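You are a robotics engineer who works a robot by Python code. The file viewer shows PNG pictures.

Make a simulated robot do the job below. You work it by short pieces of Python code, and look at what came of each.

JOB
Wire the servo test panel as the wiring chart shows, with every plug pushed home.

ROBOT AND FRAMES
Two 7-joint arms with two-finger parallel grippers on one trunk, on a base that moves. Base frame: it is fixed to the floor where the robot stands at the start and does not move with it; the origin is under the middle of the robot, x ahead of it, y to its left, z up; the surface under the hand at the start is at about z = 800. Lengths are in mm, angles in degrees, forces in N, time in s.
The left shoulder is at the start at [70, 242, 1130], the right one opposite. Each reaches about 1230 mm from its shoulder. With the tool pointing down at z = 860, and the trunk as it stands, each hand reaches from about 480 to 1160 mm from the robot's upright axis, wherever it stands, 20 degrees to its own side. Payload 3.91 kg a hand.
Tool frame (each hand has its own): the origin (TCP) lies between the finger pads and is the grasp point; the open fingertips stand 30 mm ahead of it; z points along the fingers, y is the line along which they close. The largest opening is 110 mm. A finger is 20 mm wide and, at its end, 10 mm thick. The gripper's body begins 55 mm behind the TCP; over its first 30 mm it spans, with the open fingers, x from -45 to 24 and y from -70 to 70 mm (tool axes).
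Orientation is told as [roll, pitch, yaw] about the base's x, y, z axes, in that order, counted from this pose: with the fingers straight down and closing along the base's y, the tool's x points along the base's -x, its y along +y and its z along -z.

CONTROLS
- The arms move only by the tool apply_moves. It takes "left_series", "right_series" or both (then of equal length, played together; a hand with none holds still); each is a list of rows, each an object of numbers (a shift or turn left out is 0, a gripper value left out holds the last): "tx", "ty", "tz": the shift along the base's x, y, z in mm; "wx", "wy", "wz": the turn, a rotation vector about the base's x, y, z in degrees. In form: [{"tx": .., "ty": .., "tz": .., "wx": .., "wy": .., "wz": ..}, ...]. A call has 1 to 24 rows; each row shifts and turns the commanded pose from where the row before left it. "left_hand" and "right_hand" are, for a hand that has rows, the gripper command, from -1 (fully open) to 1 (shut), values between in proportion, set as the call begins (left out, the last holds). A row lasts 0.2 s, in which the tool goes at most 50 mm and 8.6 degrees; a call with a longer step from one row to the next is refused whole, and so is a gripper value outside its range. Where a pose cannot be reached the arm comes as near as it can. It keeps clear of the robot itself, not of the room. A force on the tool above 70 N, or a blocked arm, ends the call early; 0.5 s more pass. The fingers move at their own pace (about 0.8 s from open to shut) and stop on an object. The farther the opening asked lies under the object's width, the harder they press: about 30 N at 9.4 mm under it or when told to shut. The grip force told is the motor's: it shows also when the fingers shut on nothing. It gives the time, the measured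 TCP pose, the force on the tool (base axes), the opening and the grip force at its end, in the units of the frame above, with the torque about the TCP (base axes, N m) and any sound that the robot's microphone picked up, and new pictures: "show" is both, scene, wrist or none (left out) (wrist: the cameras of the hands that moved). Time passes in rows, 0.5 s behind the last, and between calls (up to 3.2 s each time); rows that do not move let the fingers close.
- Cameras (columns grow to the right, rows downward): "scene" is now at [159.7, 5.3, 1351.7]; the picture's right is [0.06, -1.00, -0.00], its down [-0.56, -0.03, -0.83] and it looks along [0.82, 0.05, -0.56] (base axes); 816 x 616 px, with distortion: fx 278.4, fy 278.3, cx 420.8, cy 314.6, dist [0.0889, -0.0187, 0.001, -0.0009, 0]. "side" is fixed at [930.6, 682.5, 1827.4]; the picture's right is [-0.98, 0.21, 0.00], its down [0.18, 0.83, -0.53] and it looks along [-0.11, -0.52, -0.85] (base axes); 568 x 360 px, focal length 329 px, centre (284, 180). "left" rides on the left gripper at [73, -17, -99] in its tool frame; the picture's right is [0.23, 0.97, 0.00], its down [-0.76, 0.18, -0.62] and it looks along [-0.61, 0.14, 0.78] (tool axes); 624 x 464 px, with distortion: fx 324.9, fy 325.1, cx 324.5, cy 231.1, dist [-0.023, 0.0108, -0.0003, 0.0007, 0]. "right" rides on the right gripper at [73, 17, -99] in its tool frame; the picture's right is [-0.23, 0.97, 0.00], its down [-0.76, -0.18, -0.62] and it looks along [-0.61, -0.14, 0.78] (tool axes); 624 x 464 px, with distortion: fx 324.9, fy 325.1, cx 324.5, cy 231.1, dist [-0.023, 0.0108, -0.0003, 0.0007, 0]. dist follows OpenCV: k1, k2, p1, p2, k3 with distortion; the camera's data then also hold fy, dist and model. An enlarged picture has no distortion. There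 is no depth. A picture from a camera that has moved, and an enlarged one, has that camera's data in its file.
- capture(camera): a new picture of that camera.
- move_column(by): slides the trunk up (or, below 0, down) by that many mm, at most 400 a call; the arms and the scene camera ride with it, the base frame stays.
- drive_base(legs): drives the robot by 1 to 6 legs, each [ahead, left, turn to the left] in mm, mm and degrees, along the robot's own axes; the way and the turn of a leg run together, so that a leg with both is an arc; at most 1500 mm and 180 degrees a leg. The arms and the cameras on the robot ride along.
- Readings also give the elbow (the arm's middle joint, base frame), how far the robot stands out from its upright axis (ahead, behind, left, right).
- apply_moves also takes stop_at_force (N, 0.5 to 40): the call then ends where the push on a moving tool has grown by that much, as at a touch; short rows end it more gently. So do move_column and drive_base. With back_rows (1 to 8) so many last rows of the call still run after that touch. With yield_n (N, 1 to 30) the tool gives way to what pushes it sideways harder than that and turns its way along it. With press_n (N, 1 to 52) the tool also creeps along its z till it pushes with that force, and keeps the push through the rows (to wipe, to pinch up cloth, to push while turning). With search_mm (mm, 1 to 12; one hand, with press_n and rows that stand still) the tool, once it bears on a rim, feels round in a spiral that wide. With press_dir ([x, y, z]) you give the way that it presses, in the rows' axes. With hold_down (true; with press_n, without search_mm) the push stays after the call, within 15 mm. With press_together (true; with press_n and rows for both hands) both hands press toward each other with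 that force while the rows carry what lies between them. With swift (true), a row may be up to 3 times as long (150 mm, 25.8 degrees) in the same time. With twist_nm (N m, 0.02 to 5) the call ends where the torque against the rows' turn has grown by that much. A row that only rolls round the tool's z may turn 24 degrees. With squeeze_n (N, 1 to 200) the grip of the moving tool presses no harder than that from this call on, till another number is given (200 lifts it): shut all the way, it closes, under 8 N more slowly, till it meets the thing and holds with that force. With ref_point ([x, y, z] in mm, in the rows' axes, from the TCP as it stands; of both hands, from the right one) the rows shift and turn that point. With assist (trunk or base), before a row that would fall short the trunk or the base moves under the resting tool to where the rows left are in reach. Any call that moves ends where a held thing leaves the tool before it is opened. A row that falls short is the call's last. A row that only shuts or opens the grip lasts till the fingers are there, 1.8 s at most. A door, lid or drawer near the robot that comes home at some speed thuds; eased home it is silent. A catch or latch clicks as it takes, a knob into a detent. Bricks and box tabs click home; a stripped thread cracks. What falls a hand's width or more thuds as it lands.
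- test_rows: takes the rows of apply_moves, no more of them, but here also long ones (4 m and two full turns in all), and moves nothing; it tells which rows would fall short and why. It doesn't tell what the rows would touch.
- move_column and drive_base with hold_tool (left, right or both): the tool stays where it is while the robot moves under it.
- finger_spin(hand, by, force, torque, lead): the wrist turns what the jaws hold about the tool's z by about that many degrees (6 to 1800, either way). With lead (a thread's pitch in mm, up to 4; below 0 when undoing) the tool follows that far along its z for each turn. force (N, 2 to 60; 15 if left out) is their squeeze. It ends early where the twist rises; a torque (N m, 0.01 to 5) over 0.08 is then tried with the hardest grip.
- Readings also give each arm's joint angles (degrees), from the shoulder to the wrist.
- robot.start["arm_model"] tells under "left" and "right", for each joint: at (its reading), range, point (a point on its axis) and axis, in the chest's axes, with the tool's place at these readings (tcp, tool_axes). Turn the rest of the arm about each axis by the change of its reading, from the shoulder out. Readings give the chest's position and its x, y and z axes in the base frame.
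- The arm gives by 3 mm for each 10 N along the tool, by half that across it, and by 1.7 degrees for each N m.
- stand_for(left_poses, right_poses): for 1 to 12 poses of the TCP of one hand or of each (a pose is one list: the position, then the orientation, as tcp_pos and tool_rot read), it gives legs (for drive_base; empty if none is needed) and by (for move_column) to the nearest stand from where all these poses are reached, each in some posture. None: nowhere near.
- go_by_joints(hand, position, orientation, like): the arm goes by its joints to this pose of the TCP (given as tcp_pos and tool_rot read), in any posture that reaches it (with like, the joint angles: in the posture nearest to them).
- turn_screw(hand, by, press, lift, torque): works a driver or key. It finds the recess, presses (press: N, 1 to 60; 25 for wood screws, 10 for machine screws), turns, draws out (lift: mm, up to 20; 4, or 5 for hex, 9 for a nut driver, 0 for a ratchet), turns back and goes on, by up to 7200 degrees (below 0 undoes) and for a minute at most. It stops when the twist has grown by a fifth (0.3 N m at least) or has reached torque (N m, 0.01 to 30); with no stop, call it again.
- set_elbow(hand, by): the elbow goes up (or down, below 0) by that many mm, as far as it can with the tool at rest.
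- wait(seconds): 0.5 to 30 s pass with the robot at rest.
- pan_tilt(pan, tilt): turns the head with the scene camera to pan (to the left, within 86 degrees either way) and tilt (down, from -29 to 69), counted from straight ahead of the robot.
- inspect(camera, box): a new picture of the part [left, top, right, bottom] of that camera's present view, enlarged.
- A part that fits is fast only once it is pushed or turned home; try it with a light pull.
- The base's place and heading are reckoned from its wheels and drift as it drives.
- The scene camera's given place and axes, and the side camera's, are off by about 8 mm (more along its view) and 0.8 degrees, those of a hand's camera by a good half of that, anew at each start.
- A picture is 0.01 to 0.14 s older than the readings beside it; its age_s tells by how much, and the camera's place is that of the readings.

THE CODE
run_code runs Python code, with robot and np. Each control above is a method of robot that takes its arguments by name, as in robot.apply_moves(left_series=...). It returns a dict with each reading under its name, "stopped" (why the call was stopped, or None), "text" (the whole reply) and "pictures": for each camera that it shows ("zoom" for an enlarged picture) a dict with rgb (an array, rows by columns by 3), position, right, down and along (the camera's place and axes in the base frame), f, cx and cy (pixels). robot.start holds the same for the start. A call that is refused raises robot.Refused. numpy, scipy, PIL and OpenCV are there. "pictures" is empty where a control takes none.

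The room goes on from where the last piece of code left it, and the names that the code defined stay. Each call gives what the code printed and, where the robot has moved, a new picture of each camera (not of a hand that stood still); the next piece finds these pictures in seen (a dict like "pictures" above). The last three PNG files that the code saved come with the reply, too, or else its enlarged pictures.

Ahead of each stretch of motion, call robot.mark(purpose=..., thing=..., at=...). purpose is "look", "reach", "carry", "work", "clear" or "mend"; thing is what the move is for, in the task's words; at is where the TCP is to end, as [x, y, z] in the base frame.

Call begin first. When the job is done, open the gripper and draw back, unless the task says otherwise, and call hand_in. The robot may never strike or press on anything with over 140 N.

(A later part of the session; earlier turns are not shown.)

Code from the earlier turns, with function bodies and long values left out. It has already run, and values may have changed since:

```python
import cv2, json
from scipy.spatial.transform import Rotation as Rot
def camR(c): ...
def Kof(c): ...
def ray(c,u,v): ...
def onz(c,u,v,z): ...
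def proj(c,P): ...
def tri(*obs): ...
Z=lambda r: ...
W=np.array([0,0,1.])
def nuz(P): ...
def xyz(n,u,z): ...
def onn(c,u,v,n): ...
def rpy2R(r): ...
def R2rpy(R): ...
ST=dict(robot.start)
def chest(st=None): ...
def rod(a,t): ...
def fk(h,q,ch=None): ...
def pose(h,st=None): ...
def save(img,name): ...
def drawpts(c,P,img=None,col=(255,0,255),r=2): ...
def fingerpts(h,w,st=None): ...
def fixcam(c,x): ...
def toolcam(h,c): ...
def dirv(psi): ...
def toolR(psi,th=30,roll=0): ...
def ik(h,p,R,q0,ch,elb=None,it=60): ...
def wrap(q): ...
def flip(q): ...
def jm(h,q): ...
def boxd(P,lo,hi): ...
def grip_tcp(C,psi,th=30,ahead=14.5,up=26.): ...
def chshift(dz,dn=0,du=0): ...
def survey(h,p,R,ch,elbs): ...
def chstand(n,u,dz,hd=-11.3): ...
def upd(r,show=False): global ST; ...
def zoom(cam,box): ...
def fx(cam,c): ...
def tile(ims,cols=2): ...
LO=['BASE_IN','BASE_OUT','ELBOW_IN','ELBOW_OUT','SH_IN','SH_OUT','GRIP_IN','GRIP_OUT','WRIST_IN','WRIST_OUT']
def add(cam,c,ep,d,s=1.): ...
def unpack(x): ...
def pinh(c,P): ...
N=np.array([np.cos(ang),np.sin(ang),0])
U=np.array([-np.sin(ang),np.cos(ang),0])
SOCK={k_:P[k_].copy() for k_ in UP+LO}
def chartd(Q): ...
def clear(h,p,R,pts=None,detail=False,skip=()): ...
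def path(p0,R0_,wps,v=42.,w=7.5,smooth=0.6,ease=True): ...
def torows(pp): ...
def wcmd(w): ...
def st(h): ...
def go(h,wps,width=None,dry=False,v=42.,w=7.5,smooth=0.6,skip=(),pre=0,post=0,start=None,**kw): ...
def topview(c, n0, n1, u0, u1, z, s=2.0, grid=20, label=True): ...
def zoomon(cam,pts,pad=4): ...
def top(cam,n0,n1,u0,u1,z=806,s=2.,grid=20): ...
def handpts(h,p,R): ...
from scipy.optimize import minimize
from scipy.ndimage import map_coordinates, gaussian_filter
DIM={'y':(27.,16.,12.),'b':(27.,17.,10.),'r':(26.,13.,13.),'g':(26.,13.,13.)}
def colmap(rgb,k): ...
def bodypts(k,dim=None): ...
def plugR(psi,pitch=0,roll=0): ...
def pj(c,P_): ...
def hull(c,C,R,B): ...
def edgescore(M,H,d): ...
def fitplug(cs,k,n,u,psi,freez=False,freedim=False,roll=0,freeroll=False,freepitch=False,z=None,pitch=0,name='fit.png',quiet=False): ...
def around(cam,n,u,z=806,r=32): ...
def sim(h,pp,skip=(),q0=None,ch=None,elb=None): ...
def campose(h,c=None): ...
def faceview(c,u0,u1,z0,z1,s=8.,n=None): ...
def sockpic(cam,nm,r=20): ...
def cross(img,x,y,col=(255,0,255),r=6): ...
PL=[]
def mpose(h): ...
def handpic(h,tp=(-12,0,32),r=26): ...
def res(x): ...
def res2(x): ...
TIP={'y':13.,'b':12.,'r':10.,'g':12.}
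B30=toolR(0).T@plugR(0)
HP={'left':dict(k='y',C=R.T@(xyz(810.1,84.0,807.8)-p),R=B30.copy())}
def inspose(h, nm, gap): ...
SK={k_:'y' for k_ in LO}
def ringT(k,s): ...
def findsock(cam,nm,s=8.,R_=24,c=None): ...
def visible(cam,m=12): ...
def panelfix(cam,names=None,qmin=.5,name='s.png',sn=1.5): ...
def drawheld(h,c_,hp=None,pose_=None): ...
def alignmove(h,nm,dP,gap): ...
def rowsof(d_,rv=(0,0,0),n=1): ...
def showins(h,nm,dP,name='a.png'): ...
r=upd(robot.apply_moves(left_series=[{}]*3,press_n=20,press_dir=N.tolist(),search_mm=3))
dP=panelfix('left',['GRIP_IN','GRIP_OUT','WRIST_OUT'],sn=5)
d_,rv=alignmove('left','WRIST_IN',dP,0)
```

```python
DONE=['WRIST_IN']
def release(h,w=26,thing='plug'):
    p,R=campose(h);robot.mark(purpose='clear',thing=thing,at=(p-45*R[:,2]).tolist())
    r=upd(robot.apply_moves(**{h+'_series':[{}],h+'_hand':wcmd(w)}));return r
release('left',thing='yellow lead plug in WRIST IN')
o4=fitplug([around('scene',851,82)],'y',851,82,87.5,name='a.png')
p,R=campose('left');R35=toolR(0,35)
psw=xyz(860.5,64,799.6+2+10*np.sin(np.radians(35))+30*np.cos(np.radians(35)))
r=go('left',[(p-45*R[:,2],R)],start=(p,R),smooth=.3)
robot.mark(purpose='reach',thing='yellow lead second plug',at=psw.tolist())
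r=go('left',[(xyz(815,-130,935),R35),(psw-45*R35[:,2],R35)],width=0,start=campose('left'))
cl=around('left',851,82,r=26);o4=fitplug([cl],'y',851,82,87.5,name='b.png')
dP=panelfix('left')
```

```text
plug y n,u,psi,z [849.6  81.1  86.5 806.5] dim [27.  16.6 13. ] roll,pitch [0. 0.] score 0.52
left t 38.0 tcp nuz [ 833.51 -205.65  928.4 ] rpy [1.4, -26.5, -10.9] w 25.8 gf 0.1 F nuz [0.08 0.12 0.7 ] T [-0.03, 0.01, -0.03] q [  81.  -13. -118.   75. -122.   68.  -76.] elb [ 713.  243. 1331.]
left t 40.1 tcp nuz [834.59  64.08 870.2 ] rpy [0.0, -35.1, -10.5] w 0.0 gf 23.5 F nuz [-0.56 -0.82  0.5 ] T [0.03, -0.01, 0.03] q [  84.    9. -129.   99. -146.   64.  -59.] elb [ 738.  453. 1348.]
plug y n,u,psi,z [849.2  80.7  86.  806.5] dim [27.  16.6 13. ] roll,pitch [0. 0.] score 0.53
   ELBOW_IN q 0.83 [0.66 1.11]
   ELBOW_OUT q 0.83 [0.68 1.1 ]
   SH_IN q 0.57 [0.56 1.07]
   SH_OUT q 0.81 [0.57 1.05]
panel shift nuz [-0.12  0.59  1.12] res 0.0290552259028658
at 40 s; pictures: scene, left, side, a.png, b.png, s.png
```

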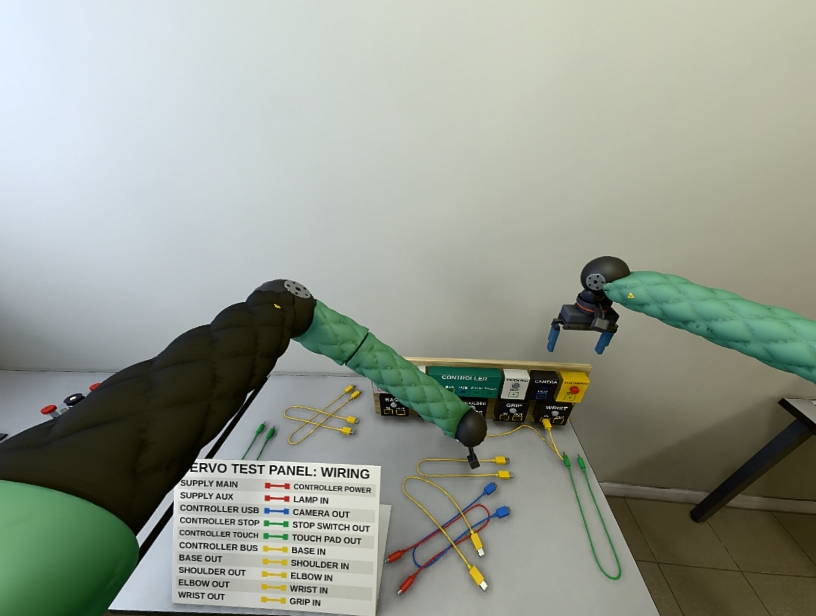

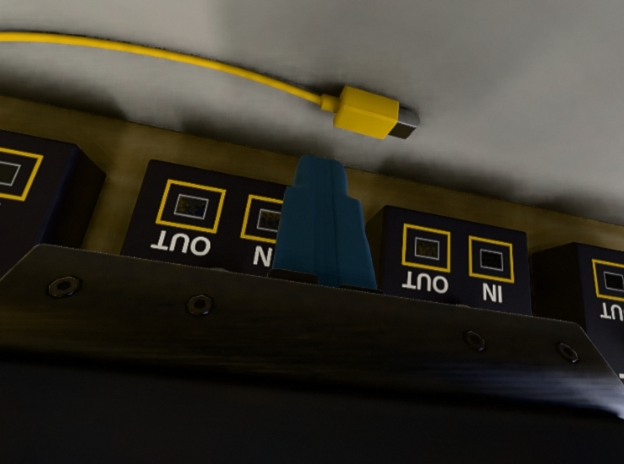

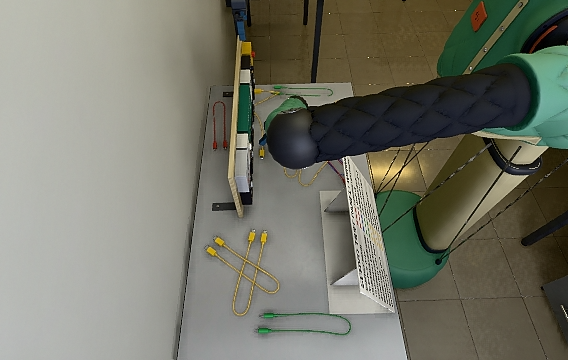

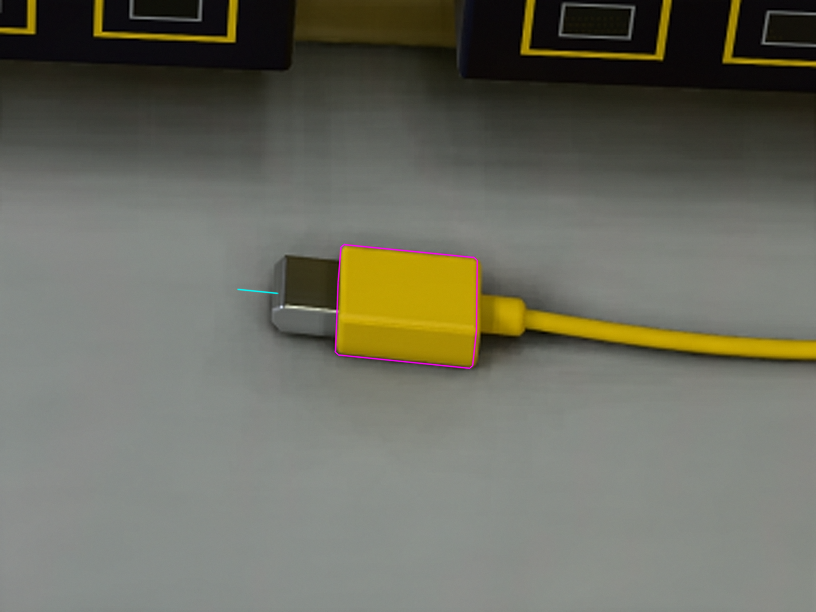

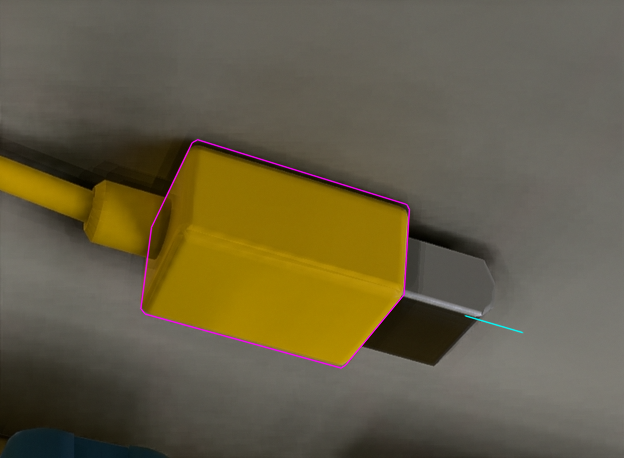

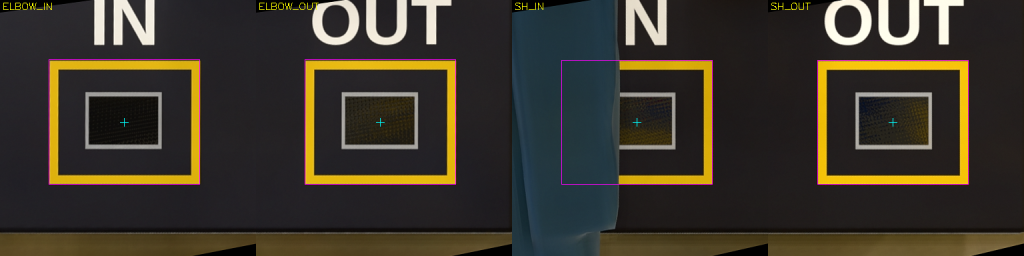

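```python
psw=xyz(860,66,psw[2]+.5)
robot.mark(purpose='work',thing='yellow lead second plug, drawn clear of the panel',at=(psw-N*48).tolist())
r=go('left',[(psw,R35)],v=20,start=campose('left'),stop_at_force=12) if False else go('left',[(psw,R35)],v=20,start=campose('left'))
r=go('left',[(psw-N*48,R35)],v=14,start=campose('left'))
pg=grip_tcp(xyz(807,79,806.5),76)
robot.mark(purpose='reach',thing='yellow lead second plug',at=pg.tolist())
p,R=campose('left')
r=go('left',[(p+xyz(3,0,32),toolR(8,33)),(pg+W*36,toolR(76))],width=34,start=(p,R))
save(top('scene',740,880,-20,160,806,4),'a.png')
```

```text
left t 41.1 tcp nuz [862.9   66.13 834.4 ] rpy [0.1, -35.1, -10.5] w 0.0 gf 23.0 F nuz [-0.53  0.1  -0.7 ] T [0.01, -0.02, 0.0] q [  81.    8. -130.   94. -146.   60.  -61.] elb [ 735.  451. 1326.]
left t 42.6 tcp nuz [813.15  63.41 832.4 ] rpy [0.0, -35.1, -10.5] w 0.0 gf 23.9 F nuz [0.32 0.47 0.5 ] T [0.01, 0.02, 0.01] q [  80.    9. -130.   98. -149.   65.  -58.] elb [ 734.  448. 1317.]
left t 45.6 tcp nuz [804.08  62.42 868.8 ] rpy [-0.2, -29.9, 65.5] w 33.9 gf 0.2 F nuz [ 0.   0.  -0.5] T [0.01, 0.01, -0.01] q [  72.    7. -111.   86. -117.   95.  -15.] elb [ 713.  427. 1249.]
at 46 s; pictures: scene, left, side, a.png
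```

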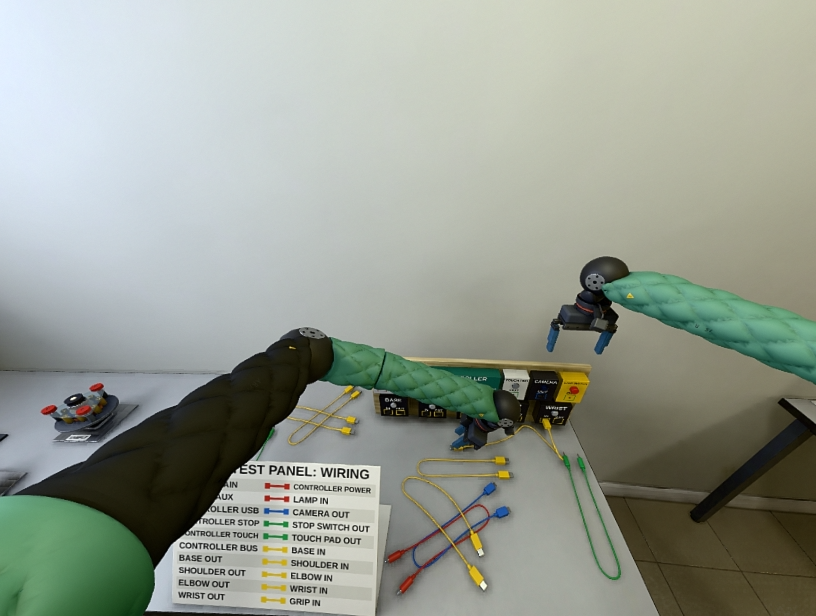

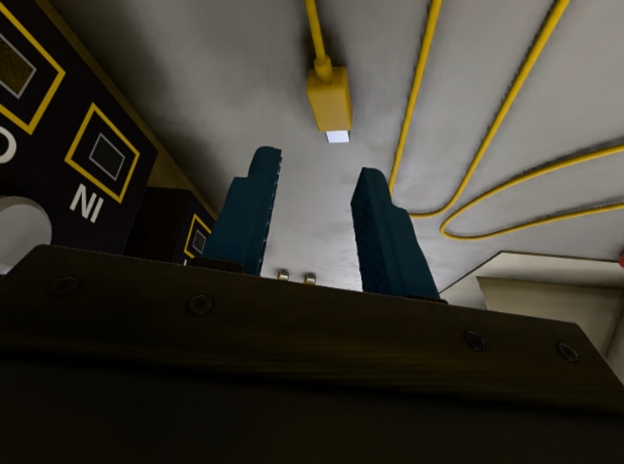

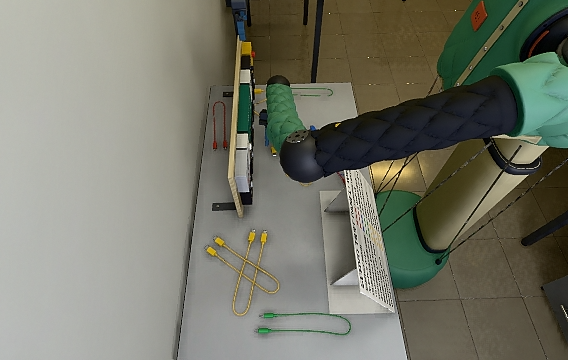

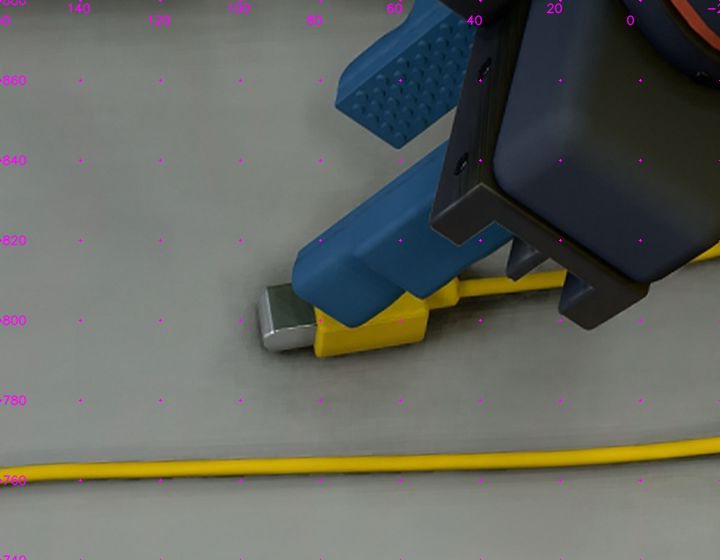

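```python
ZG=831.6
def pick(h,o,k,th=30,ahead=14.,dz=0,lat=0,psi=None,width=None,close=True):
    psi=o['psi'] if psi is None else psi;Rt=toolR(psi,th);t=np.radians(th)
    ah=ahead+(30*np.sin(t)+10*np.cos(t)-23.66)+(13.5-DIM[k][0]/2)
    pg=o['C']-dirv(psi)*ah+Rt[:,1]*lat;pg[2]=ZG+dz+(10*np.sin(t)+30*np.cos(t)-30.98)
    p,R=campose(h);dxy=np.linalg.norm((pg-p)[:2]);da=np.degrees(Rot.from_matrix(Rt@R.T).magnitude())
    wp=[(pg+W*min(20,p[2]-pg[2]),Rt),(pg,Rt)] if (dxy>4 or da>6) else [(pg,Rt)]
    r=go(h,wp,v=20,w=7,smooth=.4,start=(p,R),width=width)
    if close: return grab(h,o,k,th)
def grab(h,o,k,th=30):
    r=upd(robot.apply_moves(**{h+'_series':[{}],h+'_hand':1.0}));st(h)
    p,R=mpose(h);B=toolR(0,th).T@plugR(0);a_=(R@B).T@(o['C']-p);a_[1]=0
    HP[h]=dict(k=k,C=B@a_,R=B,a0=a_.copy(),B=B);print('in hand (ahead, side, up)',a_)
def rawcol(rgb,k):
    x=rgb.astype('f4');r_,g_,b_=x[...,0],x[...,1],x[...,2]
    return {'y':np.minimum(r_,g_*1.2)-b_,'r':r_-np.maximum(g_,b_),'g':g_-np.maximum(r_,b_),'b':b_-np.maximum(r_,g_)*1.25}[k]
def fithand(h,cl=None,sa=.8,apply=True):
    hp=HP[h];k=hp['k'];B=hp['B'];p,R=campose(h);cl=cl or handpic(h,(-6,0,35),24);Bp=bodypts(k)
    s=cl['f']/((p+R@hp['C']-cl['position'])@cl['along']);M=rawcol(cl['rgb'],k)
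    msk=np.zeros(M.shape,np.uint8);cv2.fillConvexPoly(msk,hull(cl,p+R@hp['C'],R@hp['R'],Bp*.8).astype(np.int32),1)
    M=np.clip(M/np.percentile(M[msk>0],45),0,1)
    x=np.r_[B.T@hp['C'],0.];x[3]=hp.get('pitch',0)
    for sg in(1.,.4,.2):
        Mg=gaussian_filter(M,sg*s)
        def cost(x): return -edgescore(Mg,hull(cl,p+R@B@x[:3],R@B@rod([0,1,0],np.radians(-x[3])),Bp),sg*s*1.3)+.01*((x[0]-hp['a0'][0])/sa)**2+.0003*x[3]**2+.01*x[1]**2
        so_=minimize(cost,x,method='Nelder-Mead',options=dict(initial_simplex=np.vstack([x,x+np.diag([.5,.5,1,3])*sg]),xatol=.01,fatol=1e-5));x=so_.x
    print('held fit ahead,side,up,pitch',x,'score %.2f'%-so_.fun,'(at grip',hp['a0'],')')
    if apply: hp.update(C=B@x[:3],R=B@rod([0,1,0],np.radians(-x[3])),pitch=x[3])
    return x
cl=around('left',804,67,r=26);o=fitplug([cl],'y',804,67,97,name='a.png')
pick('left',o,'y')
```

```text
plug y n,u,psi,z [806.   66.4  98.8 806.5] dim [27.  16.6 13. ] roll,pitch [0. 0.] score 0.53
left t 47.2 tcp nuz [807.1   54.44 832.  ] rpy [0.1, -30.3, 88.4] w 33.9 gf 0.1 F nuz [-0.68  0.89 -1.  ] T [0.04, 0.0, 0.02] q [  66.    5. -107.   76. -111.   98.   -1.] elb [ 698.  409. 1205.]
left t 48.2 tcp nuz [807.68  55.16 833.1 ] rpy [0.1, -30.4, 88.3] w 15.6 gf 30.0 F nuz [-0.46 -0.8   1.  ] T [0.0, -0.03, 0.01] q [  66.    5. -107.   77. -111.   98.   -1.] elb [ 698.  409. 1205.]
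in hand (ahead, side, up) [ 11.88   0.   -26.08]
at 48 s; pictures: scene, left, side, a.png
```

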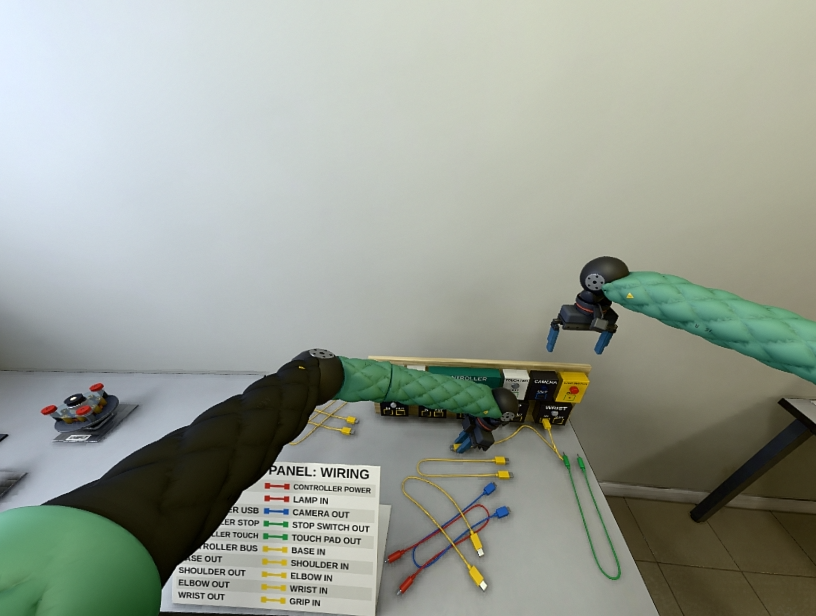

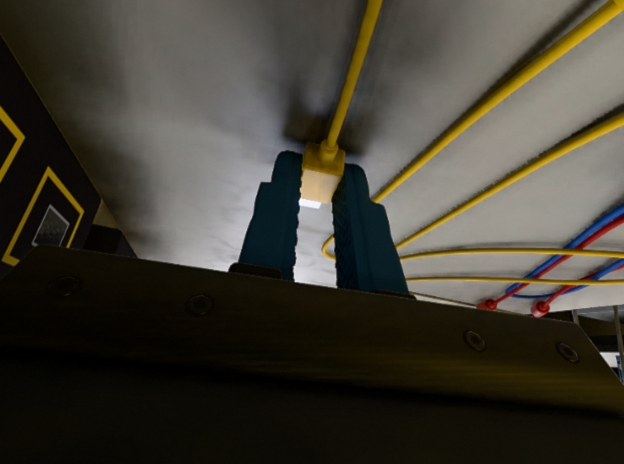

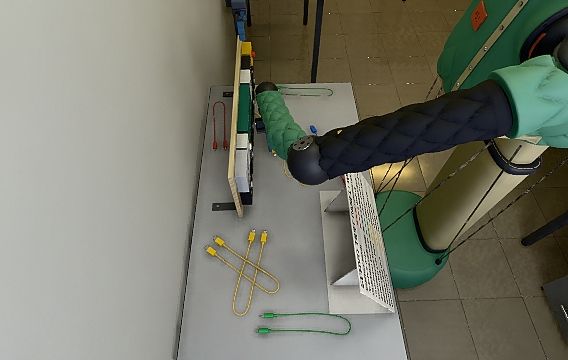

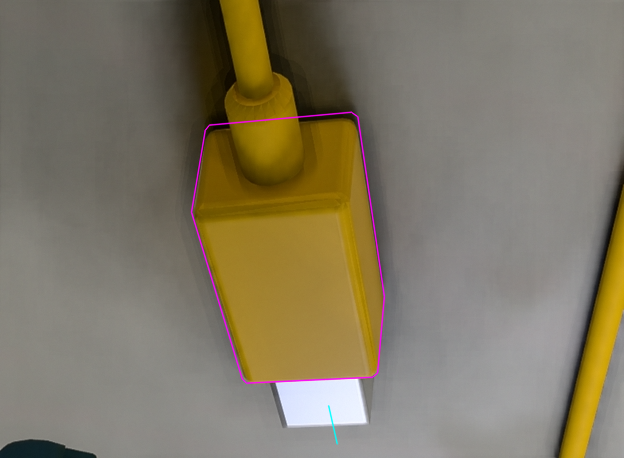

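```python
def carry(h,nm,via,gap=8,dry=False,v=36,thing=None,w=7.5):
    k=HP[h]['k'];pi_,Ri=inspose(h,nm,TIP[k]+gap);pi_=pi_+xyz(*DP0)
    wp=via+[(pi_-N*18+W*2,Ri),(pi_,Ri)]
    if dry: return go(h,wp,dry=True,v=v,w=w)
    robot.mark(purpose='carry',thing=thing or {'y':'yellow','r':'red','g':'green','b':'blue'}[k]+' lead plug to '+LAB[nm],at=inspose(h,nm,0)[0].tolist())
    return go(h,wp,v=v,w=w,start=campose(h))
LAB=dict(MAIN='SUPPLY MAIN',AUX='SUPPLY AUX',LAMP='LAMP IN',POWER='CONTROLLER POWER',BUS='CONTROLLER BUS',USB='CONTROLLER USB',STOP='CONTROLLER STOP',TOUCH='CONTROLLER TOUCH',PAD='TOUCH PAD OUT',CAM='CAMERA OUT',SW='STOP SWITCH OUT',SH_IN='SHOULDER IN',SH_OUT='SHOULDER OUT')
for k_ in LO: LAB.setdefault(k_,k_.replace('_',' '))
DP0=np.array([-.5,.4,.6])
def look(h,nm,names=None,**kw):
    global dP
    fithand(h,**kw);names=names or [k_ for k_ in visible(h) if k_!=nm and k_ not in DONE]
    dP=panelfix(h,names);k=HP[h]['k'];out=alignmove(h,nm,dP,TIP[k]+2);showins(h,nm,dP);return out
p,R=campose('left')
via=[(p+xyz(-3,3,40),toolR(92)),(xyz(800,115,885),toolR(20))]
_=carry('left','ELBOW_OUT',via,dry=True)
r=carry('left','ELBOW_OUT',via)
d_,rv=look('left','ELBOW_OUT')
```

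```text
16 rows {'q': [85.0, 17.0, -129.0, 105.0, -142.0, 61.0, -65.0], 'elbow': [731.0, 522.0, 1367.0], 'clear': {'panel': (4, 'hand', 0)}, 'jm': (16, 6, 1), 'err': 0.0} | every row is in reach
left t 51.8 tcp nuz [832.9  132.23 883.1 ] rpy [0.1, -29.7, -10.3] w 15.5 gf 30.1 F nuz [-0.25  0.77  0.  ] T [-0.02, 0.0, -0.01] q [  85.   17. -129.  104. -142.   61.  -65.] elb [ 727.  528. 1368.]
held fit ahead,side,up,pitch [ 12.47  -0.29 -25.73  -1.94] score 0.30 (at grip [ 11.88   0.   -26.08] )
   BASE_IN q 0.83 [-0.81  1.01]
   BASE_OUT q 0.82 [-0.48  1.05]
   ELBOW_IN q 0.36 [-0.13  1.13]
   SH_IN q 0.81 [-0.    1.23]
   SH_OUT q 0.82 [-0.06  1.26]
panel shift nuz [ 0.39 -0.27  0.95] res 0.134137950740282
align by [ 6.68 -0.37 -0.33] [-0.08 -2.2  -0.05]
at 52 s; pictures: scene, left, side, s.png, a.png
```

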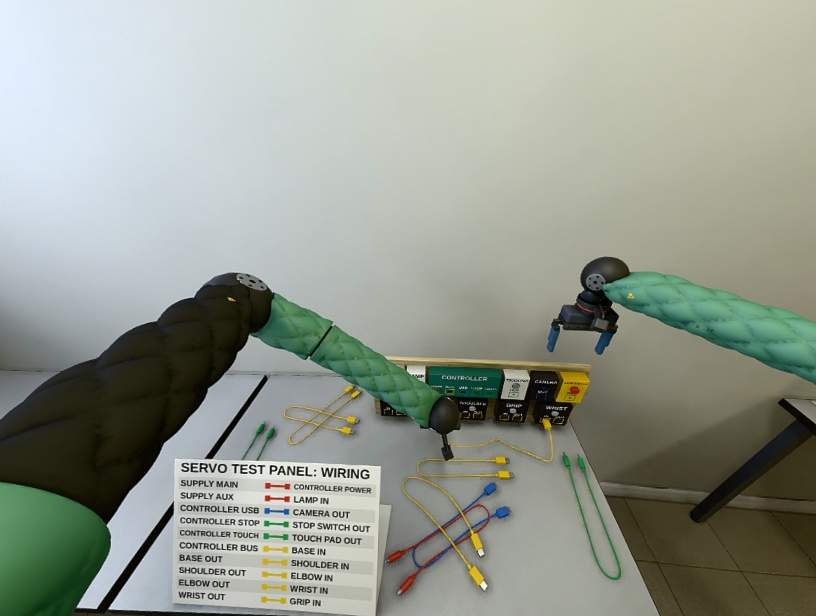

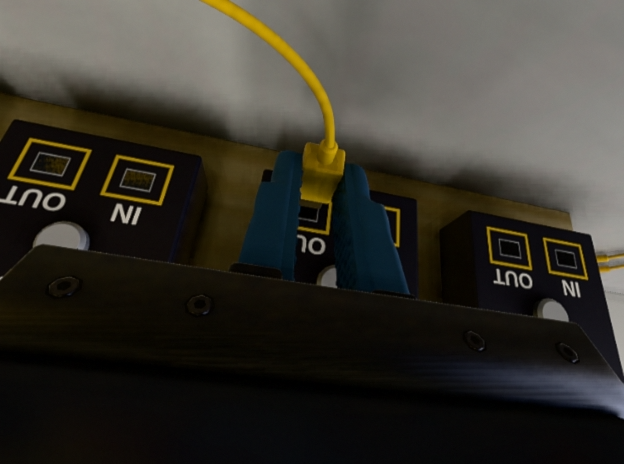

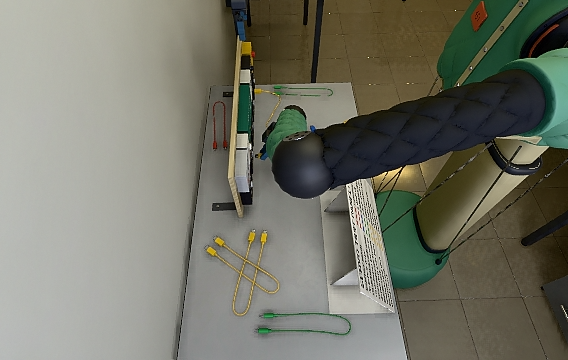

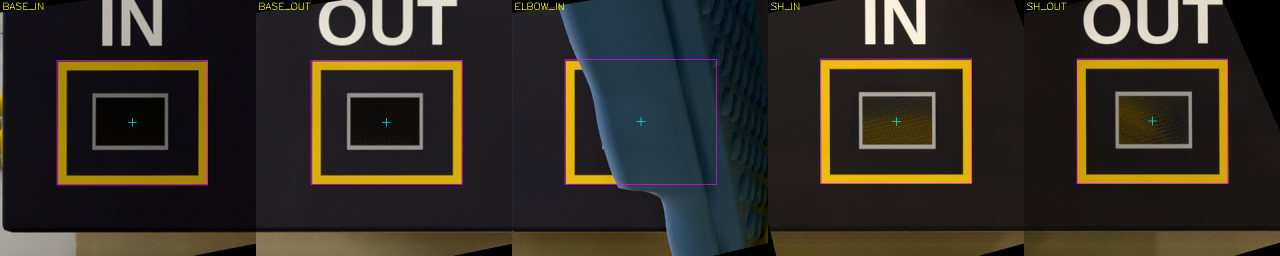

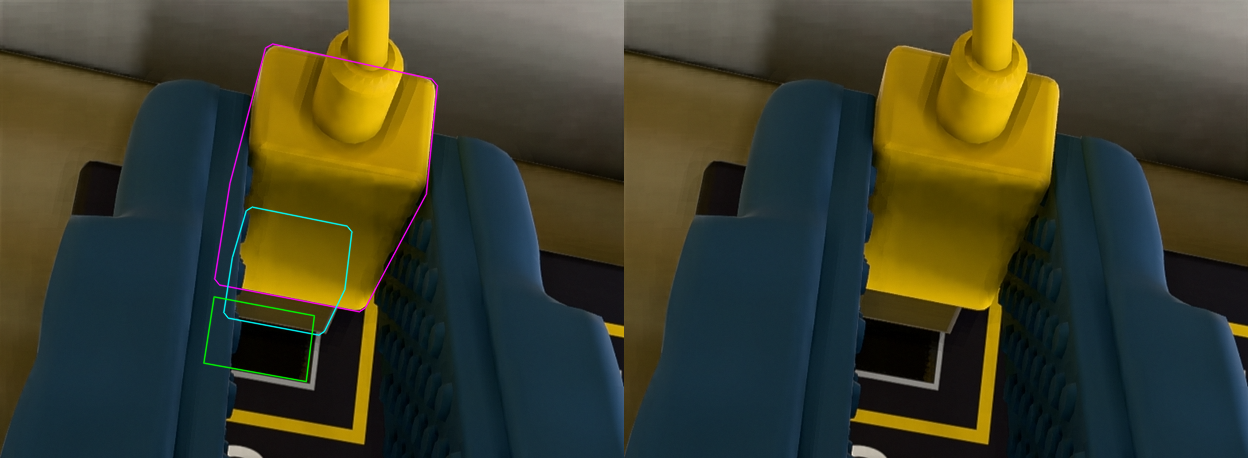

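```python
def setpitch(h,pt):
    hp=HP[h];k=hp['k'];f0=hp['C']+hp['R'][:,0]*DIM[k][0]/2
    hp['R']=hp['B']@rod([0,1,0],np.radians(-pt));hp['C']=f0-hp['R'][:,0]*DIM[k][0]/2;hp['pitch']=pt
def heard(r): return r.get('heard')
def insert(h,nm,extra=3.5,f1=8,f2=26,stage2=True):
    k=HP[h]['k'];robot.mark(purpose='work',thing={'y':'yellow','r':'red','g':'green','b':'blue'}[k]+' lead plug into '+LAB[nm],at=inspose(h,nm,0)[0].tolist())
    d_,rv=alignmove(h,nm,dP,TIP[k]+2);lat=d_-N*(d_@N);fw=d_@N
    n1=max(2,int(np.ceil(np.linalg.norm(d_)/4)));rows=[rowsof(lat/(n1-1 if n1>2 else 2)*(i_<max(2,n1-1))+N*fw/n1,rv/(n1-1 if n1>2 else 2)*(i_<max(2,n1-1)))[0] for i_ in range(n1)]+rowsof(N*6.5,n=3)
    r=upd(robot.apply_moves(**{h+'_series':rows,'stop_at_force':f1}));st(h)
    gap=alignmove(h,nm,dP,0)[0]@N;print('gap',round(gap,1),'heard',heard(r))
    if r['stopped'] and gap>TIP[k]-3: print('on the rim?');return r
    if stage2:
        L=(gap if r['stopped'] else TIP[k]-4.5)+extra
        r=upd(robot.apply_moves(**{h+'_series':rowsof(N*L,n=int(np.ceil(L/2.6))),'stop_at_force':f2}));st(h)
        gap=alignmove(h,nm,dP,0)[0]@N;print('gap',round(gap,1),'heard',heard(r))
        if heard(r) and 'snap' in str(heard(r)): DONE.append(nm)
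    return r
setpitch('left',-.8)
r=insert('left','ELBOW_OUT')
cl=showins('left','ELBOW_OUT',dP)
```

```text
align by [ 7.19 -0.37  0.2 ] [-0.08 -1.06 -0.05]
STOPPED stopped in row 4 (left hand): the force on the tool changed by as much as was asked; the commanded pose now lies on the row's line, as far along as the tool got
left t 53.2 tcp nuz [841.87 129.95 884.8 ] rpy [-0.5, -30.7, -10.2] w 15.6 gf 30.3 F nuz [1.12 0.01 0.7 ] T [-0.02, -0.06, 0.01] q [  85.   17. -128.  104. -143.   61.  -65.] elb [ 727.  528. 1362.]
align by [14.65  0.07 -0.75] [ 0.38 -0.1  -0.1 ]
gap 14.6 heard None
on the rim?
at 53 s; pictures: scene, left, side, a.png
```

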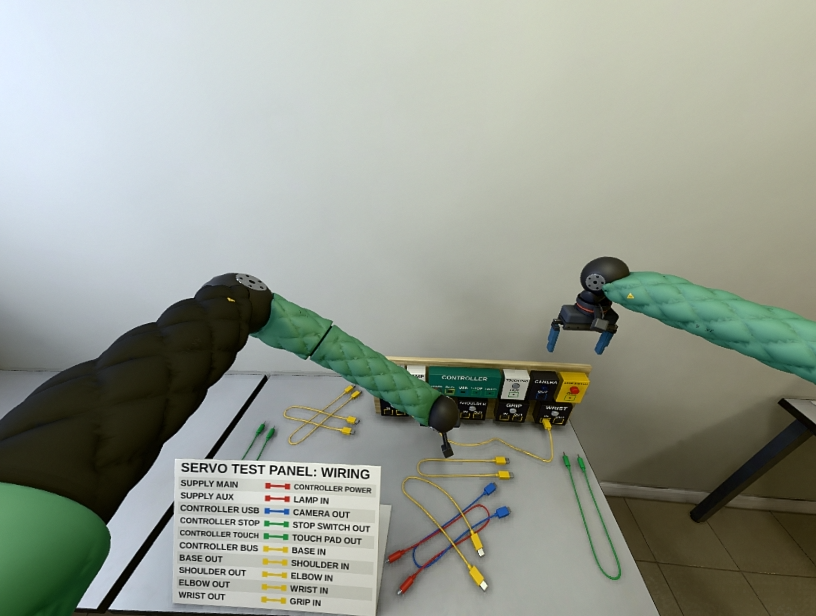

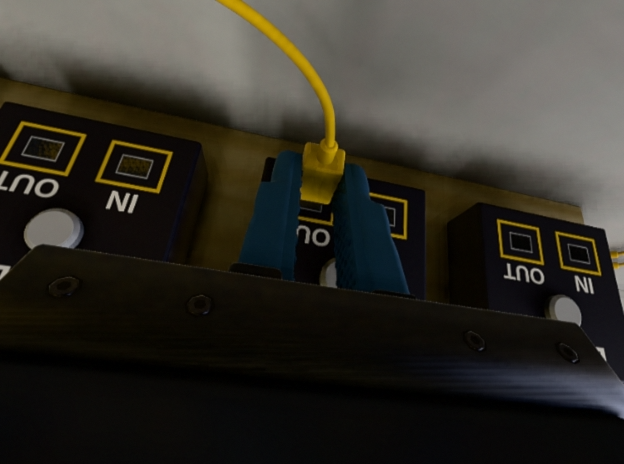

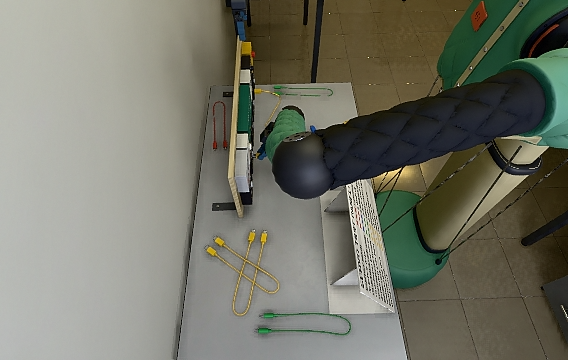

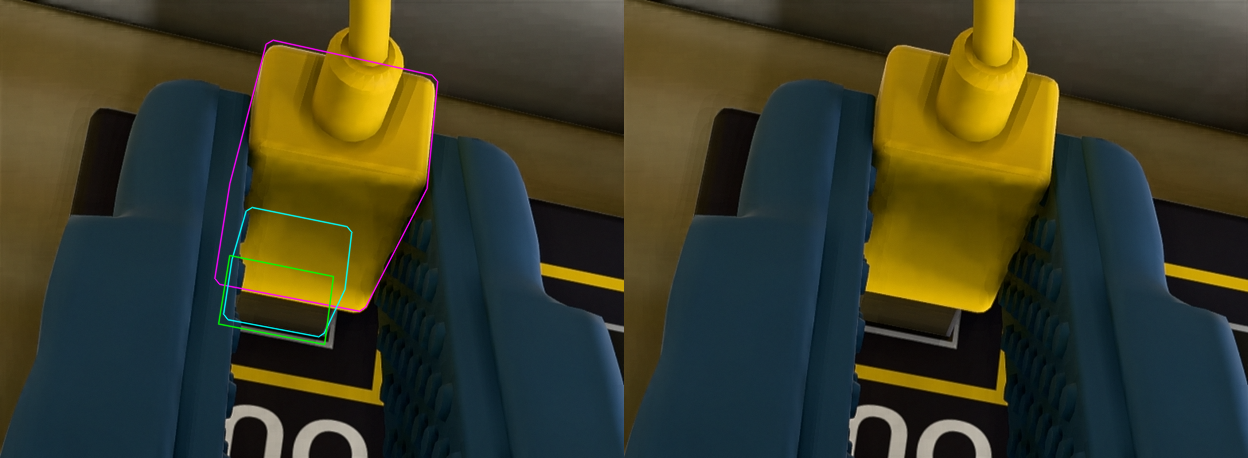

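```python
dP=panelfix('left',['BASE_IN','BASE_OUT','SH_IN','SH_OUT']);fithand('left');setpitch('left',-.8)
d_,rv=alignmove('left','ELBOW_OUT',dP,13+1.5)
def press(h,nm,F=20,search=3,ref=True):
    k=HP[h]['k'];p,R=campose(h);tip=R@(HP[h]['C']+HP[h]['R'][:,0]*(DIM[k][0]/2))
    a_={h+'_series':[{}]*3,'press_n':F,'press_dir':N.tolist(),'search_mm':search}
    if ref: a_['ref_point']=tip.tolist()
    t0=ST['t'];r=upd(robot.apply_moves(**a_));st(h)
    w_=r.get('the %s tool went since the first touch'%h);print('heard',heard(r),'went',None if w_ is None else nuz(w_),'dt',round(ST['t']-t0,1))
    p,R=campose(h);fr=p+R@(HP[h]['C']+HP[h]['R'][:,0]*(DIM[k][0]/2));print('body front rel. socket',nuz(fr-SOCK[nm])-dP)
    if heard(r) and 'snap' in str(heard(r)): DONE.append(nm)
    return r
r=upd(robot.apply_moves(left_series=rowsof(d_-N*(d_@N))))
r=press('left','ELBOW_OUT');cl=showins('left','ELBOW_OUT',dP)
```

```text
BASE_IN q 0.85 [-0.19  0.24]
   BASE_OUT q 0.84 [-0.08  0.3 ]
   SH_IN q 0.80 [-0.55  0.68]
   SH_OUT q 0.81 [-0.81  0.75]
panel shift nuz [-0.3  -0.54  0.65] res 0.23330462918266903
held fit ahead,side,up,pitch [ 12.45  -0.32 -25.6   -0.92] score 0.31 (at grip [ 11.88   0.   -26.08] )
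align by [-0.53 -0.17 -1.41] [ 0.38 -0.1  -0.1 ]
STOPPED stopped in row 3 (left hand): it sank and bears again, or is held from two sides; the commanded pose is now the measured one
left t 58.1 tcp nuz [853.72 131.87 886.3 ] rpy [-1.0, -28.2, -10.5] w 15.6 gf 30.4 F nuz [-2.99  0.76  2.8 ] T [0.01, -0.08, 0.03] q [  86.   17. -128.  102. -139.   58.  -68.] elb [ 727.  531. 1371.]
heard snap went [7.28 0.25 1.7 ] dt 4.6
body front rel. socket [-1.75  0.02  1.74]
at 58 s; pictures: scene, left, side, s.png, a.png
```

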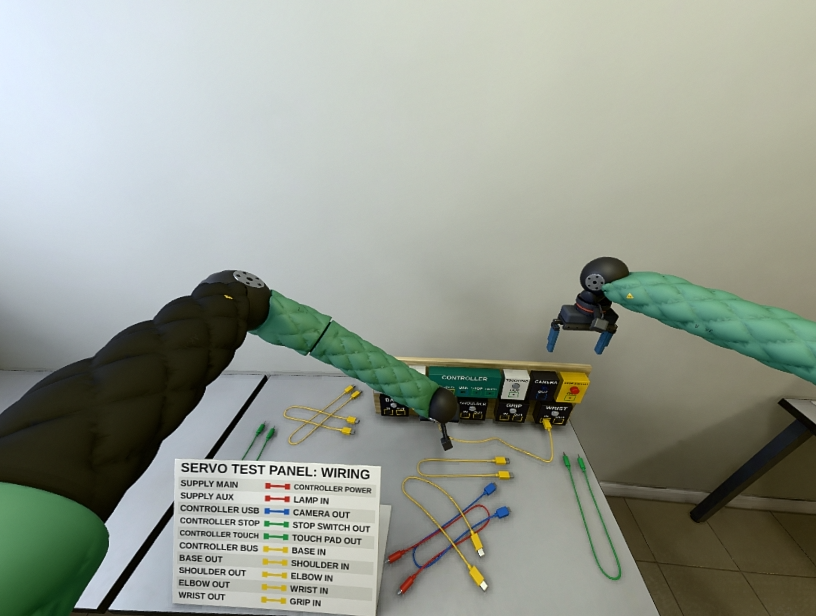

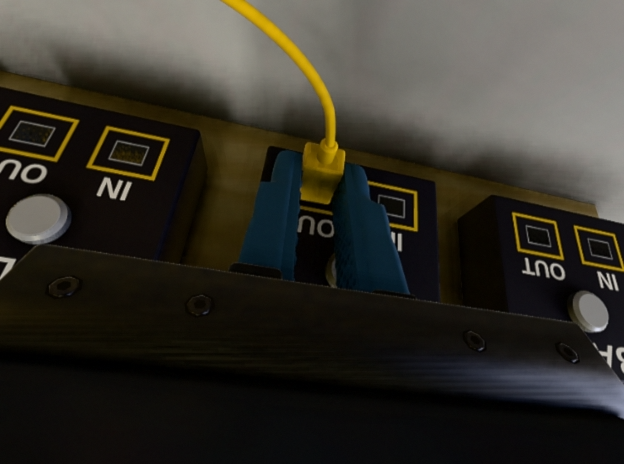

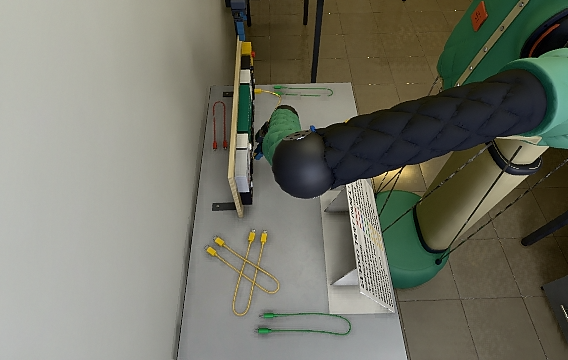

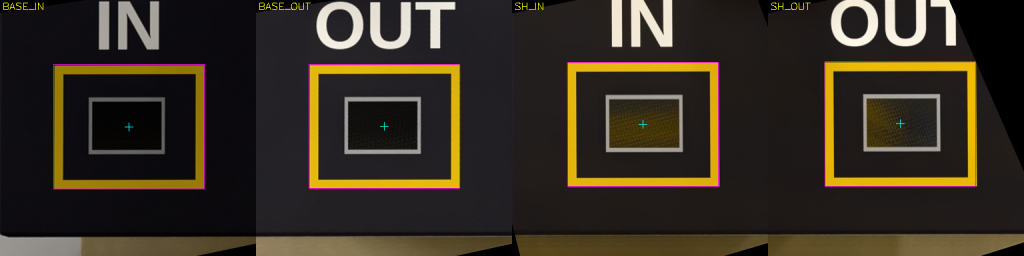

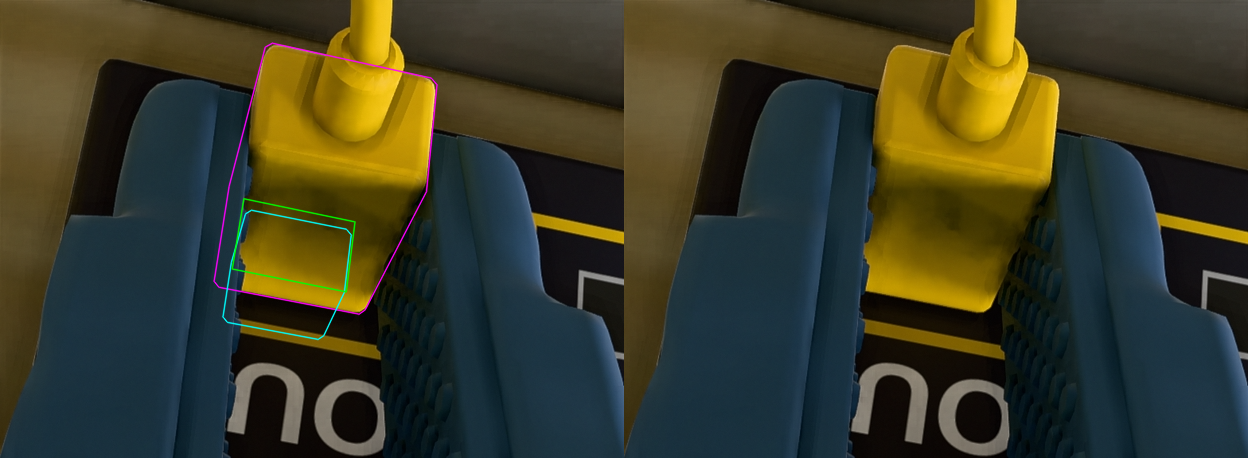

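```python
def seated(h,nm,names=None):
    global dP
    names=names or [k_ for k_ in visible(h) if k_!=nm and k_ not in DONE]
    dP=panelfix(h,names,name=None);fithand(h);k=HP[h]['k'];p,R=campose(h);fr=p+R@(HP[h]['C']+HP[h]['R'][:,0]*(DIM[k][0]/2));print('seated: body front rel. socket',nuz(fr-SOCK[nm])-dP,'axis',nuz(R@HP[h]['R'][:,0]))
seated('left','ELBOW_OUT')
save(top('scene',470,880,-330,240,806,2.4),'a.png')
save(zoomon('side',[SOCK['WRIST_IN']+xyz(a_,b_,0) for a_ in(-50,10) for b_ in(-30,30)])['rgb'],'b.png')
for x in PL: print(x[0],x[1],nuz(x[2]-x[4]))
```

```text
BASE_OUT q 0.78 [-1.26  1.05]
   ELBOW_IN q 0.64 [-0.43  1.13]
   SH_IN q 0.80 [0.38 1.13]
panel shift nuz [ 1.01 -0.13  0.48] res 0.0929150448027194
held fit ahead,side,up,pitch [ 12.41  -0.29 -25.59  -1.03] score 0.31 (at grip [ 11.88   0.   -26.08] )
seated: body front rel. socket [-3.11 -0.37  1.9 ] axis [ 1.   -0.01 -0.05]
left 23.1 [-0.   -0.44  1.59]
left 48.2 [0.34 1.35 1.19]
at 58 s; pictures: a.png, b.png
```

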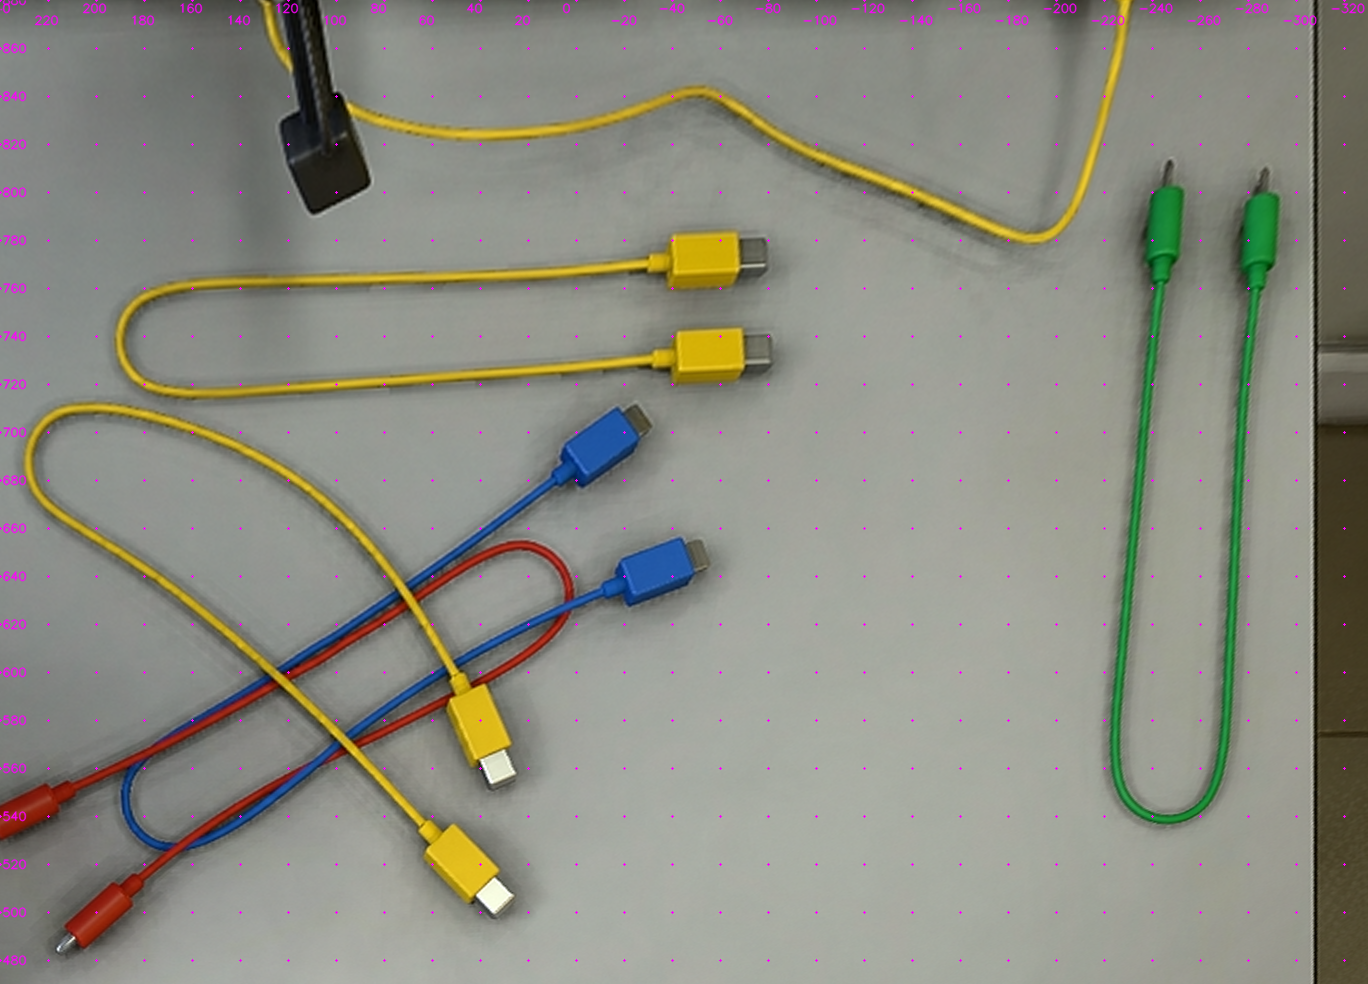

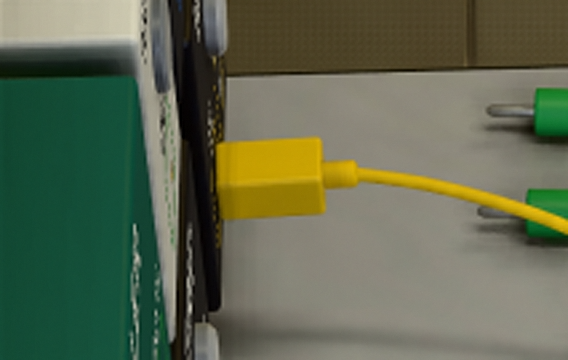

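```python
oy2a=fitplug([around('scene',771,-53)],'y',771,-53,-86,name=None)
oy2b=fitplug([around('scene',731,-55)],'y',731,-55,-86,name=None)
def hover(o,H=38,th=30,psi=None):
    psi=o['psi'] if psi is None else psi;p=o['C']-dirv(psi)*15;p[2]=ZG+H;return p,toolR(psi,th)
p,R=campose('left');PARK_L=(xyz(720,780,1220),toolR(0,20))
wl=[(p-50*R[:,2],R),(xyz(770,260,1100),toolR(0,28)),PARK_L]
_=go('left',wl,dry=True)
ph,Rh=hover(oy2a);wr=[(xyz(800,-190,1130),toolR(-30,12)),(ph+W*70,Rh),(ph,Rh)]
_=go('right',wr,dry=True)
for dz in (0,-80):
  ch=(chest()[0]+W*dz,chest()[1])
  for nm,n1,u1,ps in (('y4a',987,437,-45),('y4b',1012,470,-45),('y5a',881,425,-95),('y5b',840,431,-95)):
    print(dz,nm,[(int(o_[0]),o_[1].tolist(),o_[2],o_[4]) for o_ in survey('right',grip_tcp(xyz(n1,u1,806),ps),toolR(ps),ch,np.array([1200,1260,1320])+dz/2)])
```

```text
plug y n,u,psi,z [770.9 -53.  -87.1 806.5] dim [27.  16.6 13. ] roll,pitch [0. 0.] score 0.6
plug y n,u,psi,z [731.1 -54.9 -87.5 806.5] dim [27.  16.6 13. ] roll,pitch [0. 0.] score 0.61
21 rows {'q': [141.0, 103.0, -137.0, 121.0, -105.0, 80.0, -158.0], 'elbow': [172.0, 932.0, 1338.0], 'clear': {'chart': (62, 'cam', 5), 'panel': (19, 'hand', 0)}, 'jm': (1, 3, 15), 'err': 0.0} | every row is in reach
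16 rows {'q': [49.0, 38.0, -83.0, 106.0, -139.0, 109.0, -26.0], 'elbow': [545.0, -389.0, 1139.0], 'clear': {'panel': (39, 'hand', 10)}, 'jm': (2, 6, 13), 'err': 0.0} | right hand would fall short: row 15, 16 (row 15: the arm would meet the other arm; short by 28.0 mm and 0.0 degrees; the last pose is in reach with the trunk moved by -50.0 mm; with assist the robot looks for a place from which the rows are in reach)
0 y4a [(1200, [63.0, -20.0, -104.0, 36.0, -132.0, 79.0, -65.0], 3, (16, 'panel', 'fore')), (1260, [72.0, -24.0, -130.0, 36.0, -104.0, 70.0, -60.0], -1, (25, 'panel', 'fore')), (1320, [80.0, -36.0, -173.0, 36.0, -56.0, 55.0, -63.0], -26, (46, 'panel', 'hand'))]
0 y4b []
0 y5a [(1200, [63.0, -21.0, -104.0, 37.0, -114.0, 96.0, -20.0], 2, (38, 'panel', 'fore')), (1260, [72.0, -25.0, -130.0, 37.0, -85.0, 86.0, -19.0], -2, (46, 'panel', 'fore')), (1320, [80.0, -37.0, -170.0, 37.0, -40.0, 73.0, -26.0], -23, (58, 'table', 'cam'))]
0 y5b [(1200, [64.0, -19.0, -106.0, 46.0, -111.0, 97.0, -14.0], 4, (55, 'panel', 'fore')), (1260, [72.0, -23.0, -125.0, 46.0, -90.0, 88.0, -12.0], 0, (58, 'table', 'cam')), (1320, [80.0, -30.0, -147.0, 46.0, -64.0, 77.0, -14.0], -7, (58, 'table', 'cam'))]
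-80 y4a [(1160, [69.0, -16.0, -101.0, 48.0, -130.0, 86.0, -63.0], 7, (-1, 'panel', 'fore')), (1220, [77.0, -18.0, -118.0, 48.0, -112.0, 78.0, -58.0], 5, (4, 'panel', 'fore')), (1280, [85.0, -24.0, -138.0, 48.0, -90.0, 68.0, -56.0], -1, (23, 'panel', 'fore'))]
-80 y4b [(1160, [67.0, -23.0, -99.0, 33.0, -131.0, 82.0, -69.0], 0, (19, 'panel', 'fore')), (1220, [76.0, -27.0, -128.0, 33.0, -100.0, 73.0, -65.0], -4, (30, 'panel', 'fore')), (1280, [84.0, -42.0, 176.0, 33.0, -37.0, 57.0, -72.0], -29, (56, 'wall', 'hand'))]
-80 y5a [(1160, [69.0, -17.0, -102.0, 48.0, -110.0, 102.0, -16.0], 6, (17, 'panel', 'fore')), (1220, [77.0, -20.0, -119.0, 48.0, -91.0, 93.0, -14.0], 3, (24, 'panel', 'fore')), (1280, [85.0, -26.0, -137.0, 48.0, -70.0, 83.0, -16.0], -3, (43, 'panel', 'fore'))]
-80 y5b [(1160, [69.0, -16.0, -103.0, 55.0, -108.0, 102.0, -10.0], 7, (38, 'panel', 'fore')), (1220, [77.0, -18.0, -117.0, 55.0, -92.0, 94.0, -8.0], 5, (43, 'panel', 'fore')), (1280, [84.0, -23.0, -132.0, 55.0, -75.0, 85.0, -9.0], 0, (58, 'panel', 'fore'))]
at 58 s; pictures: scene, side, 248_zoom.png, 250_zoom.png
```

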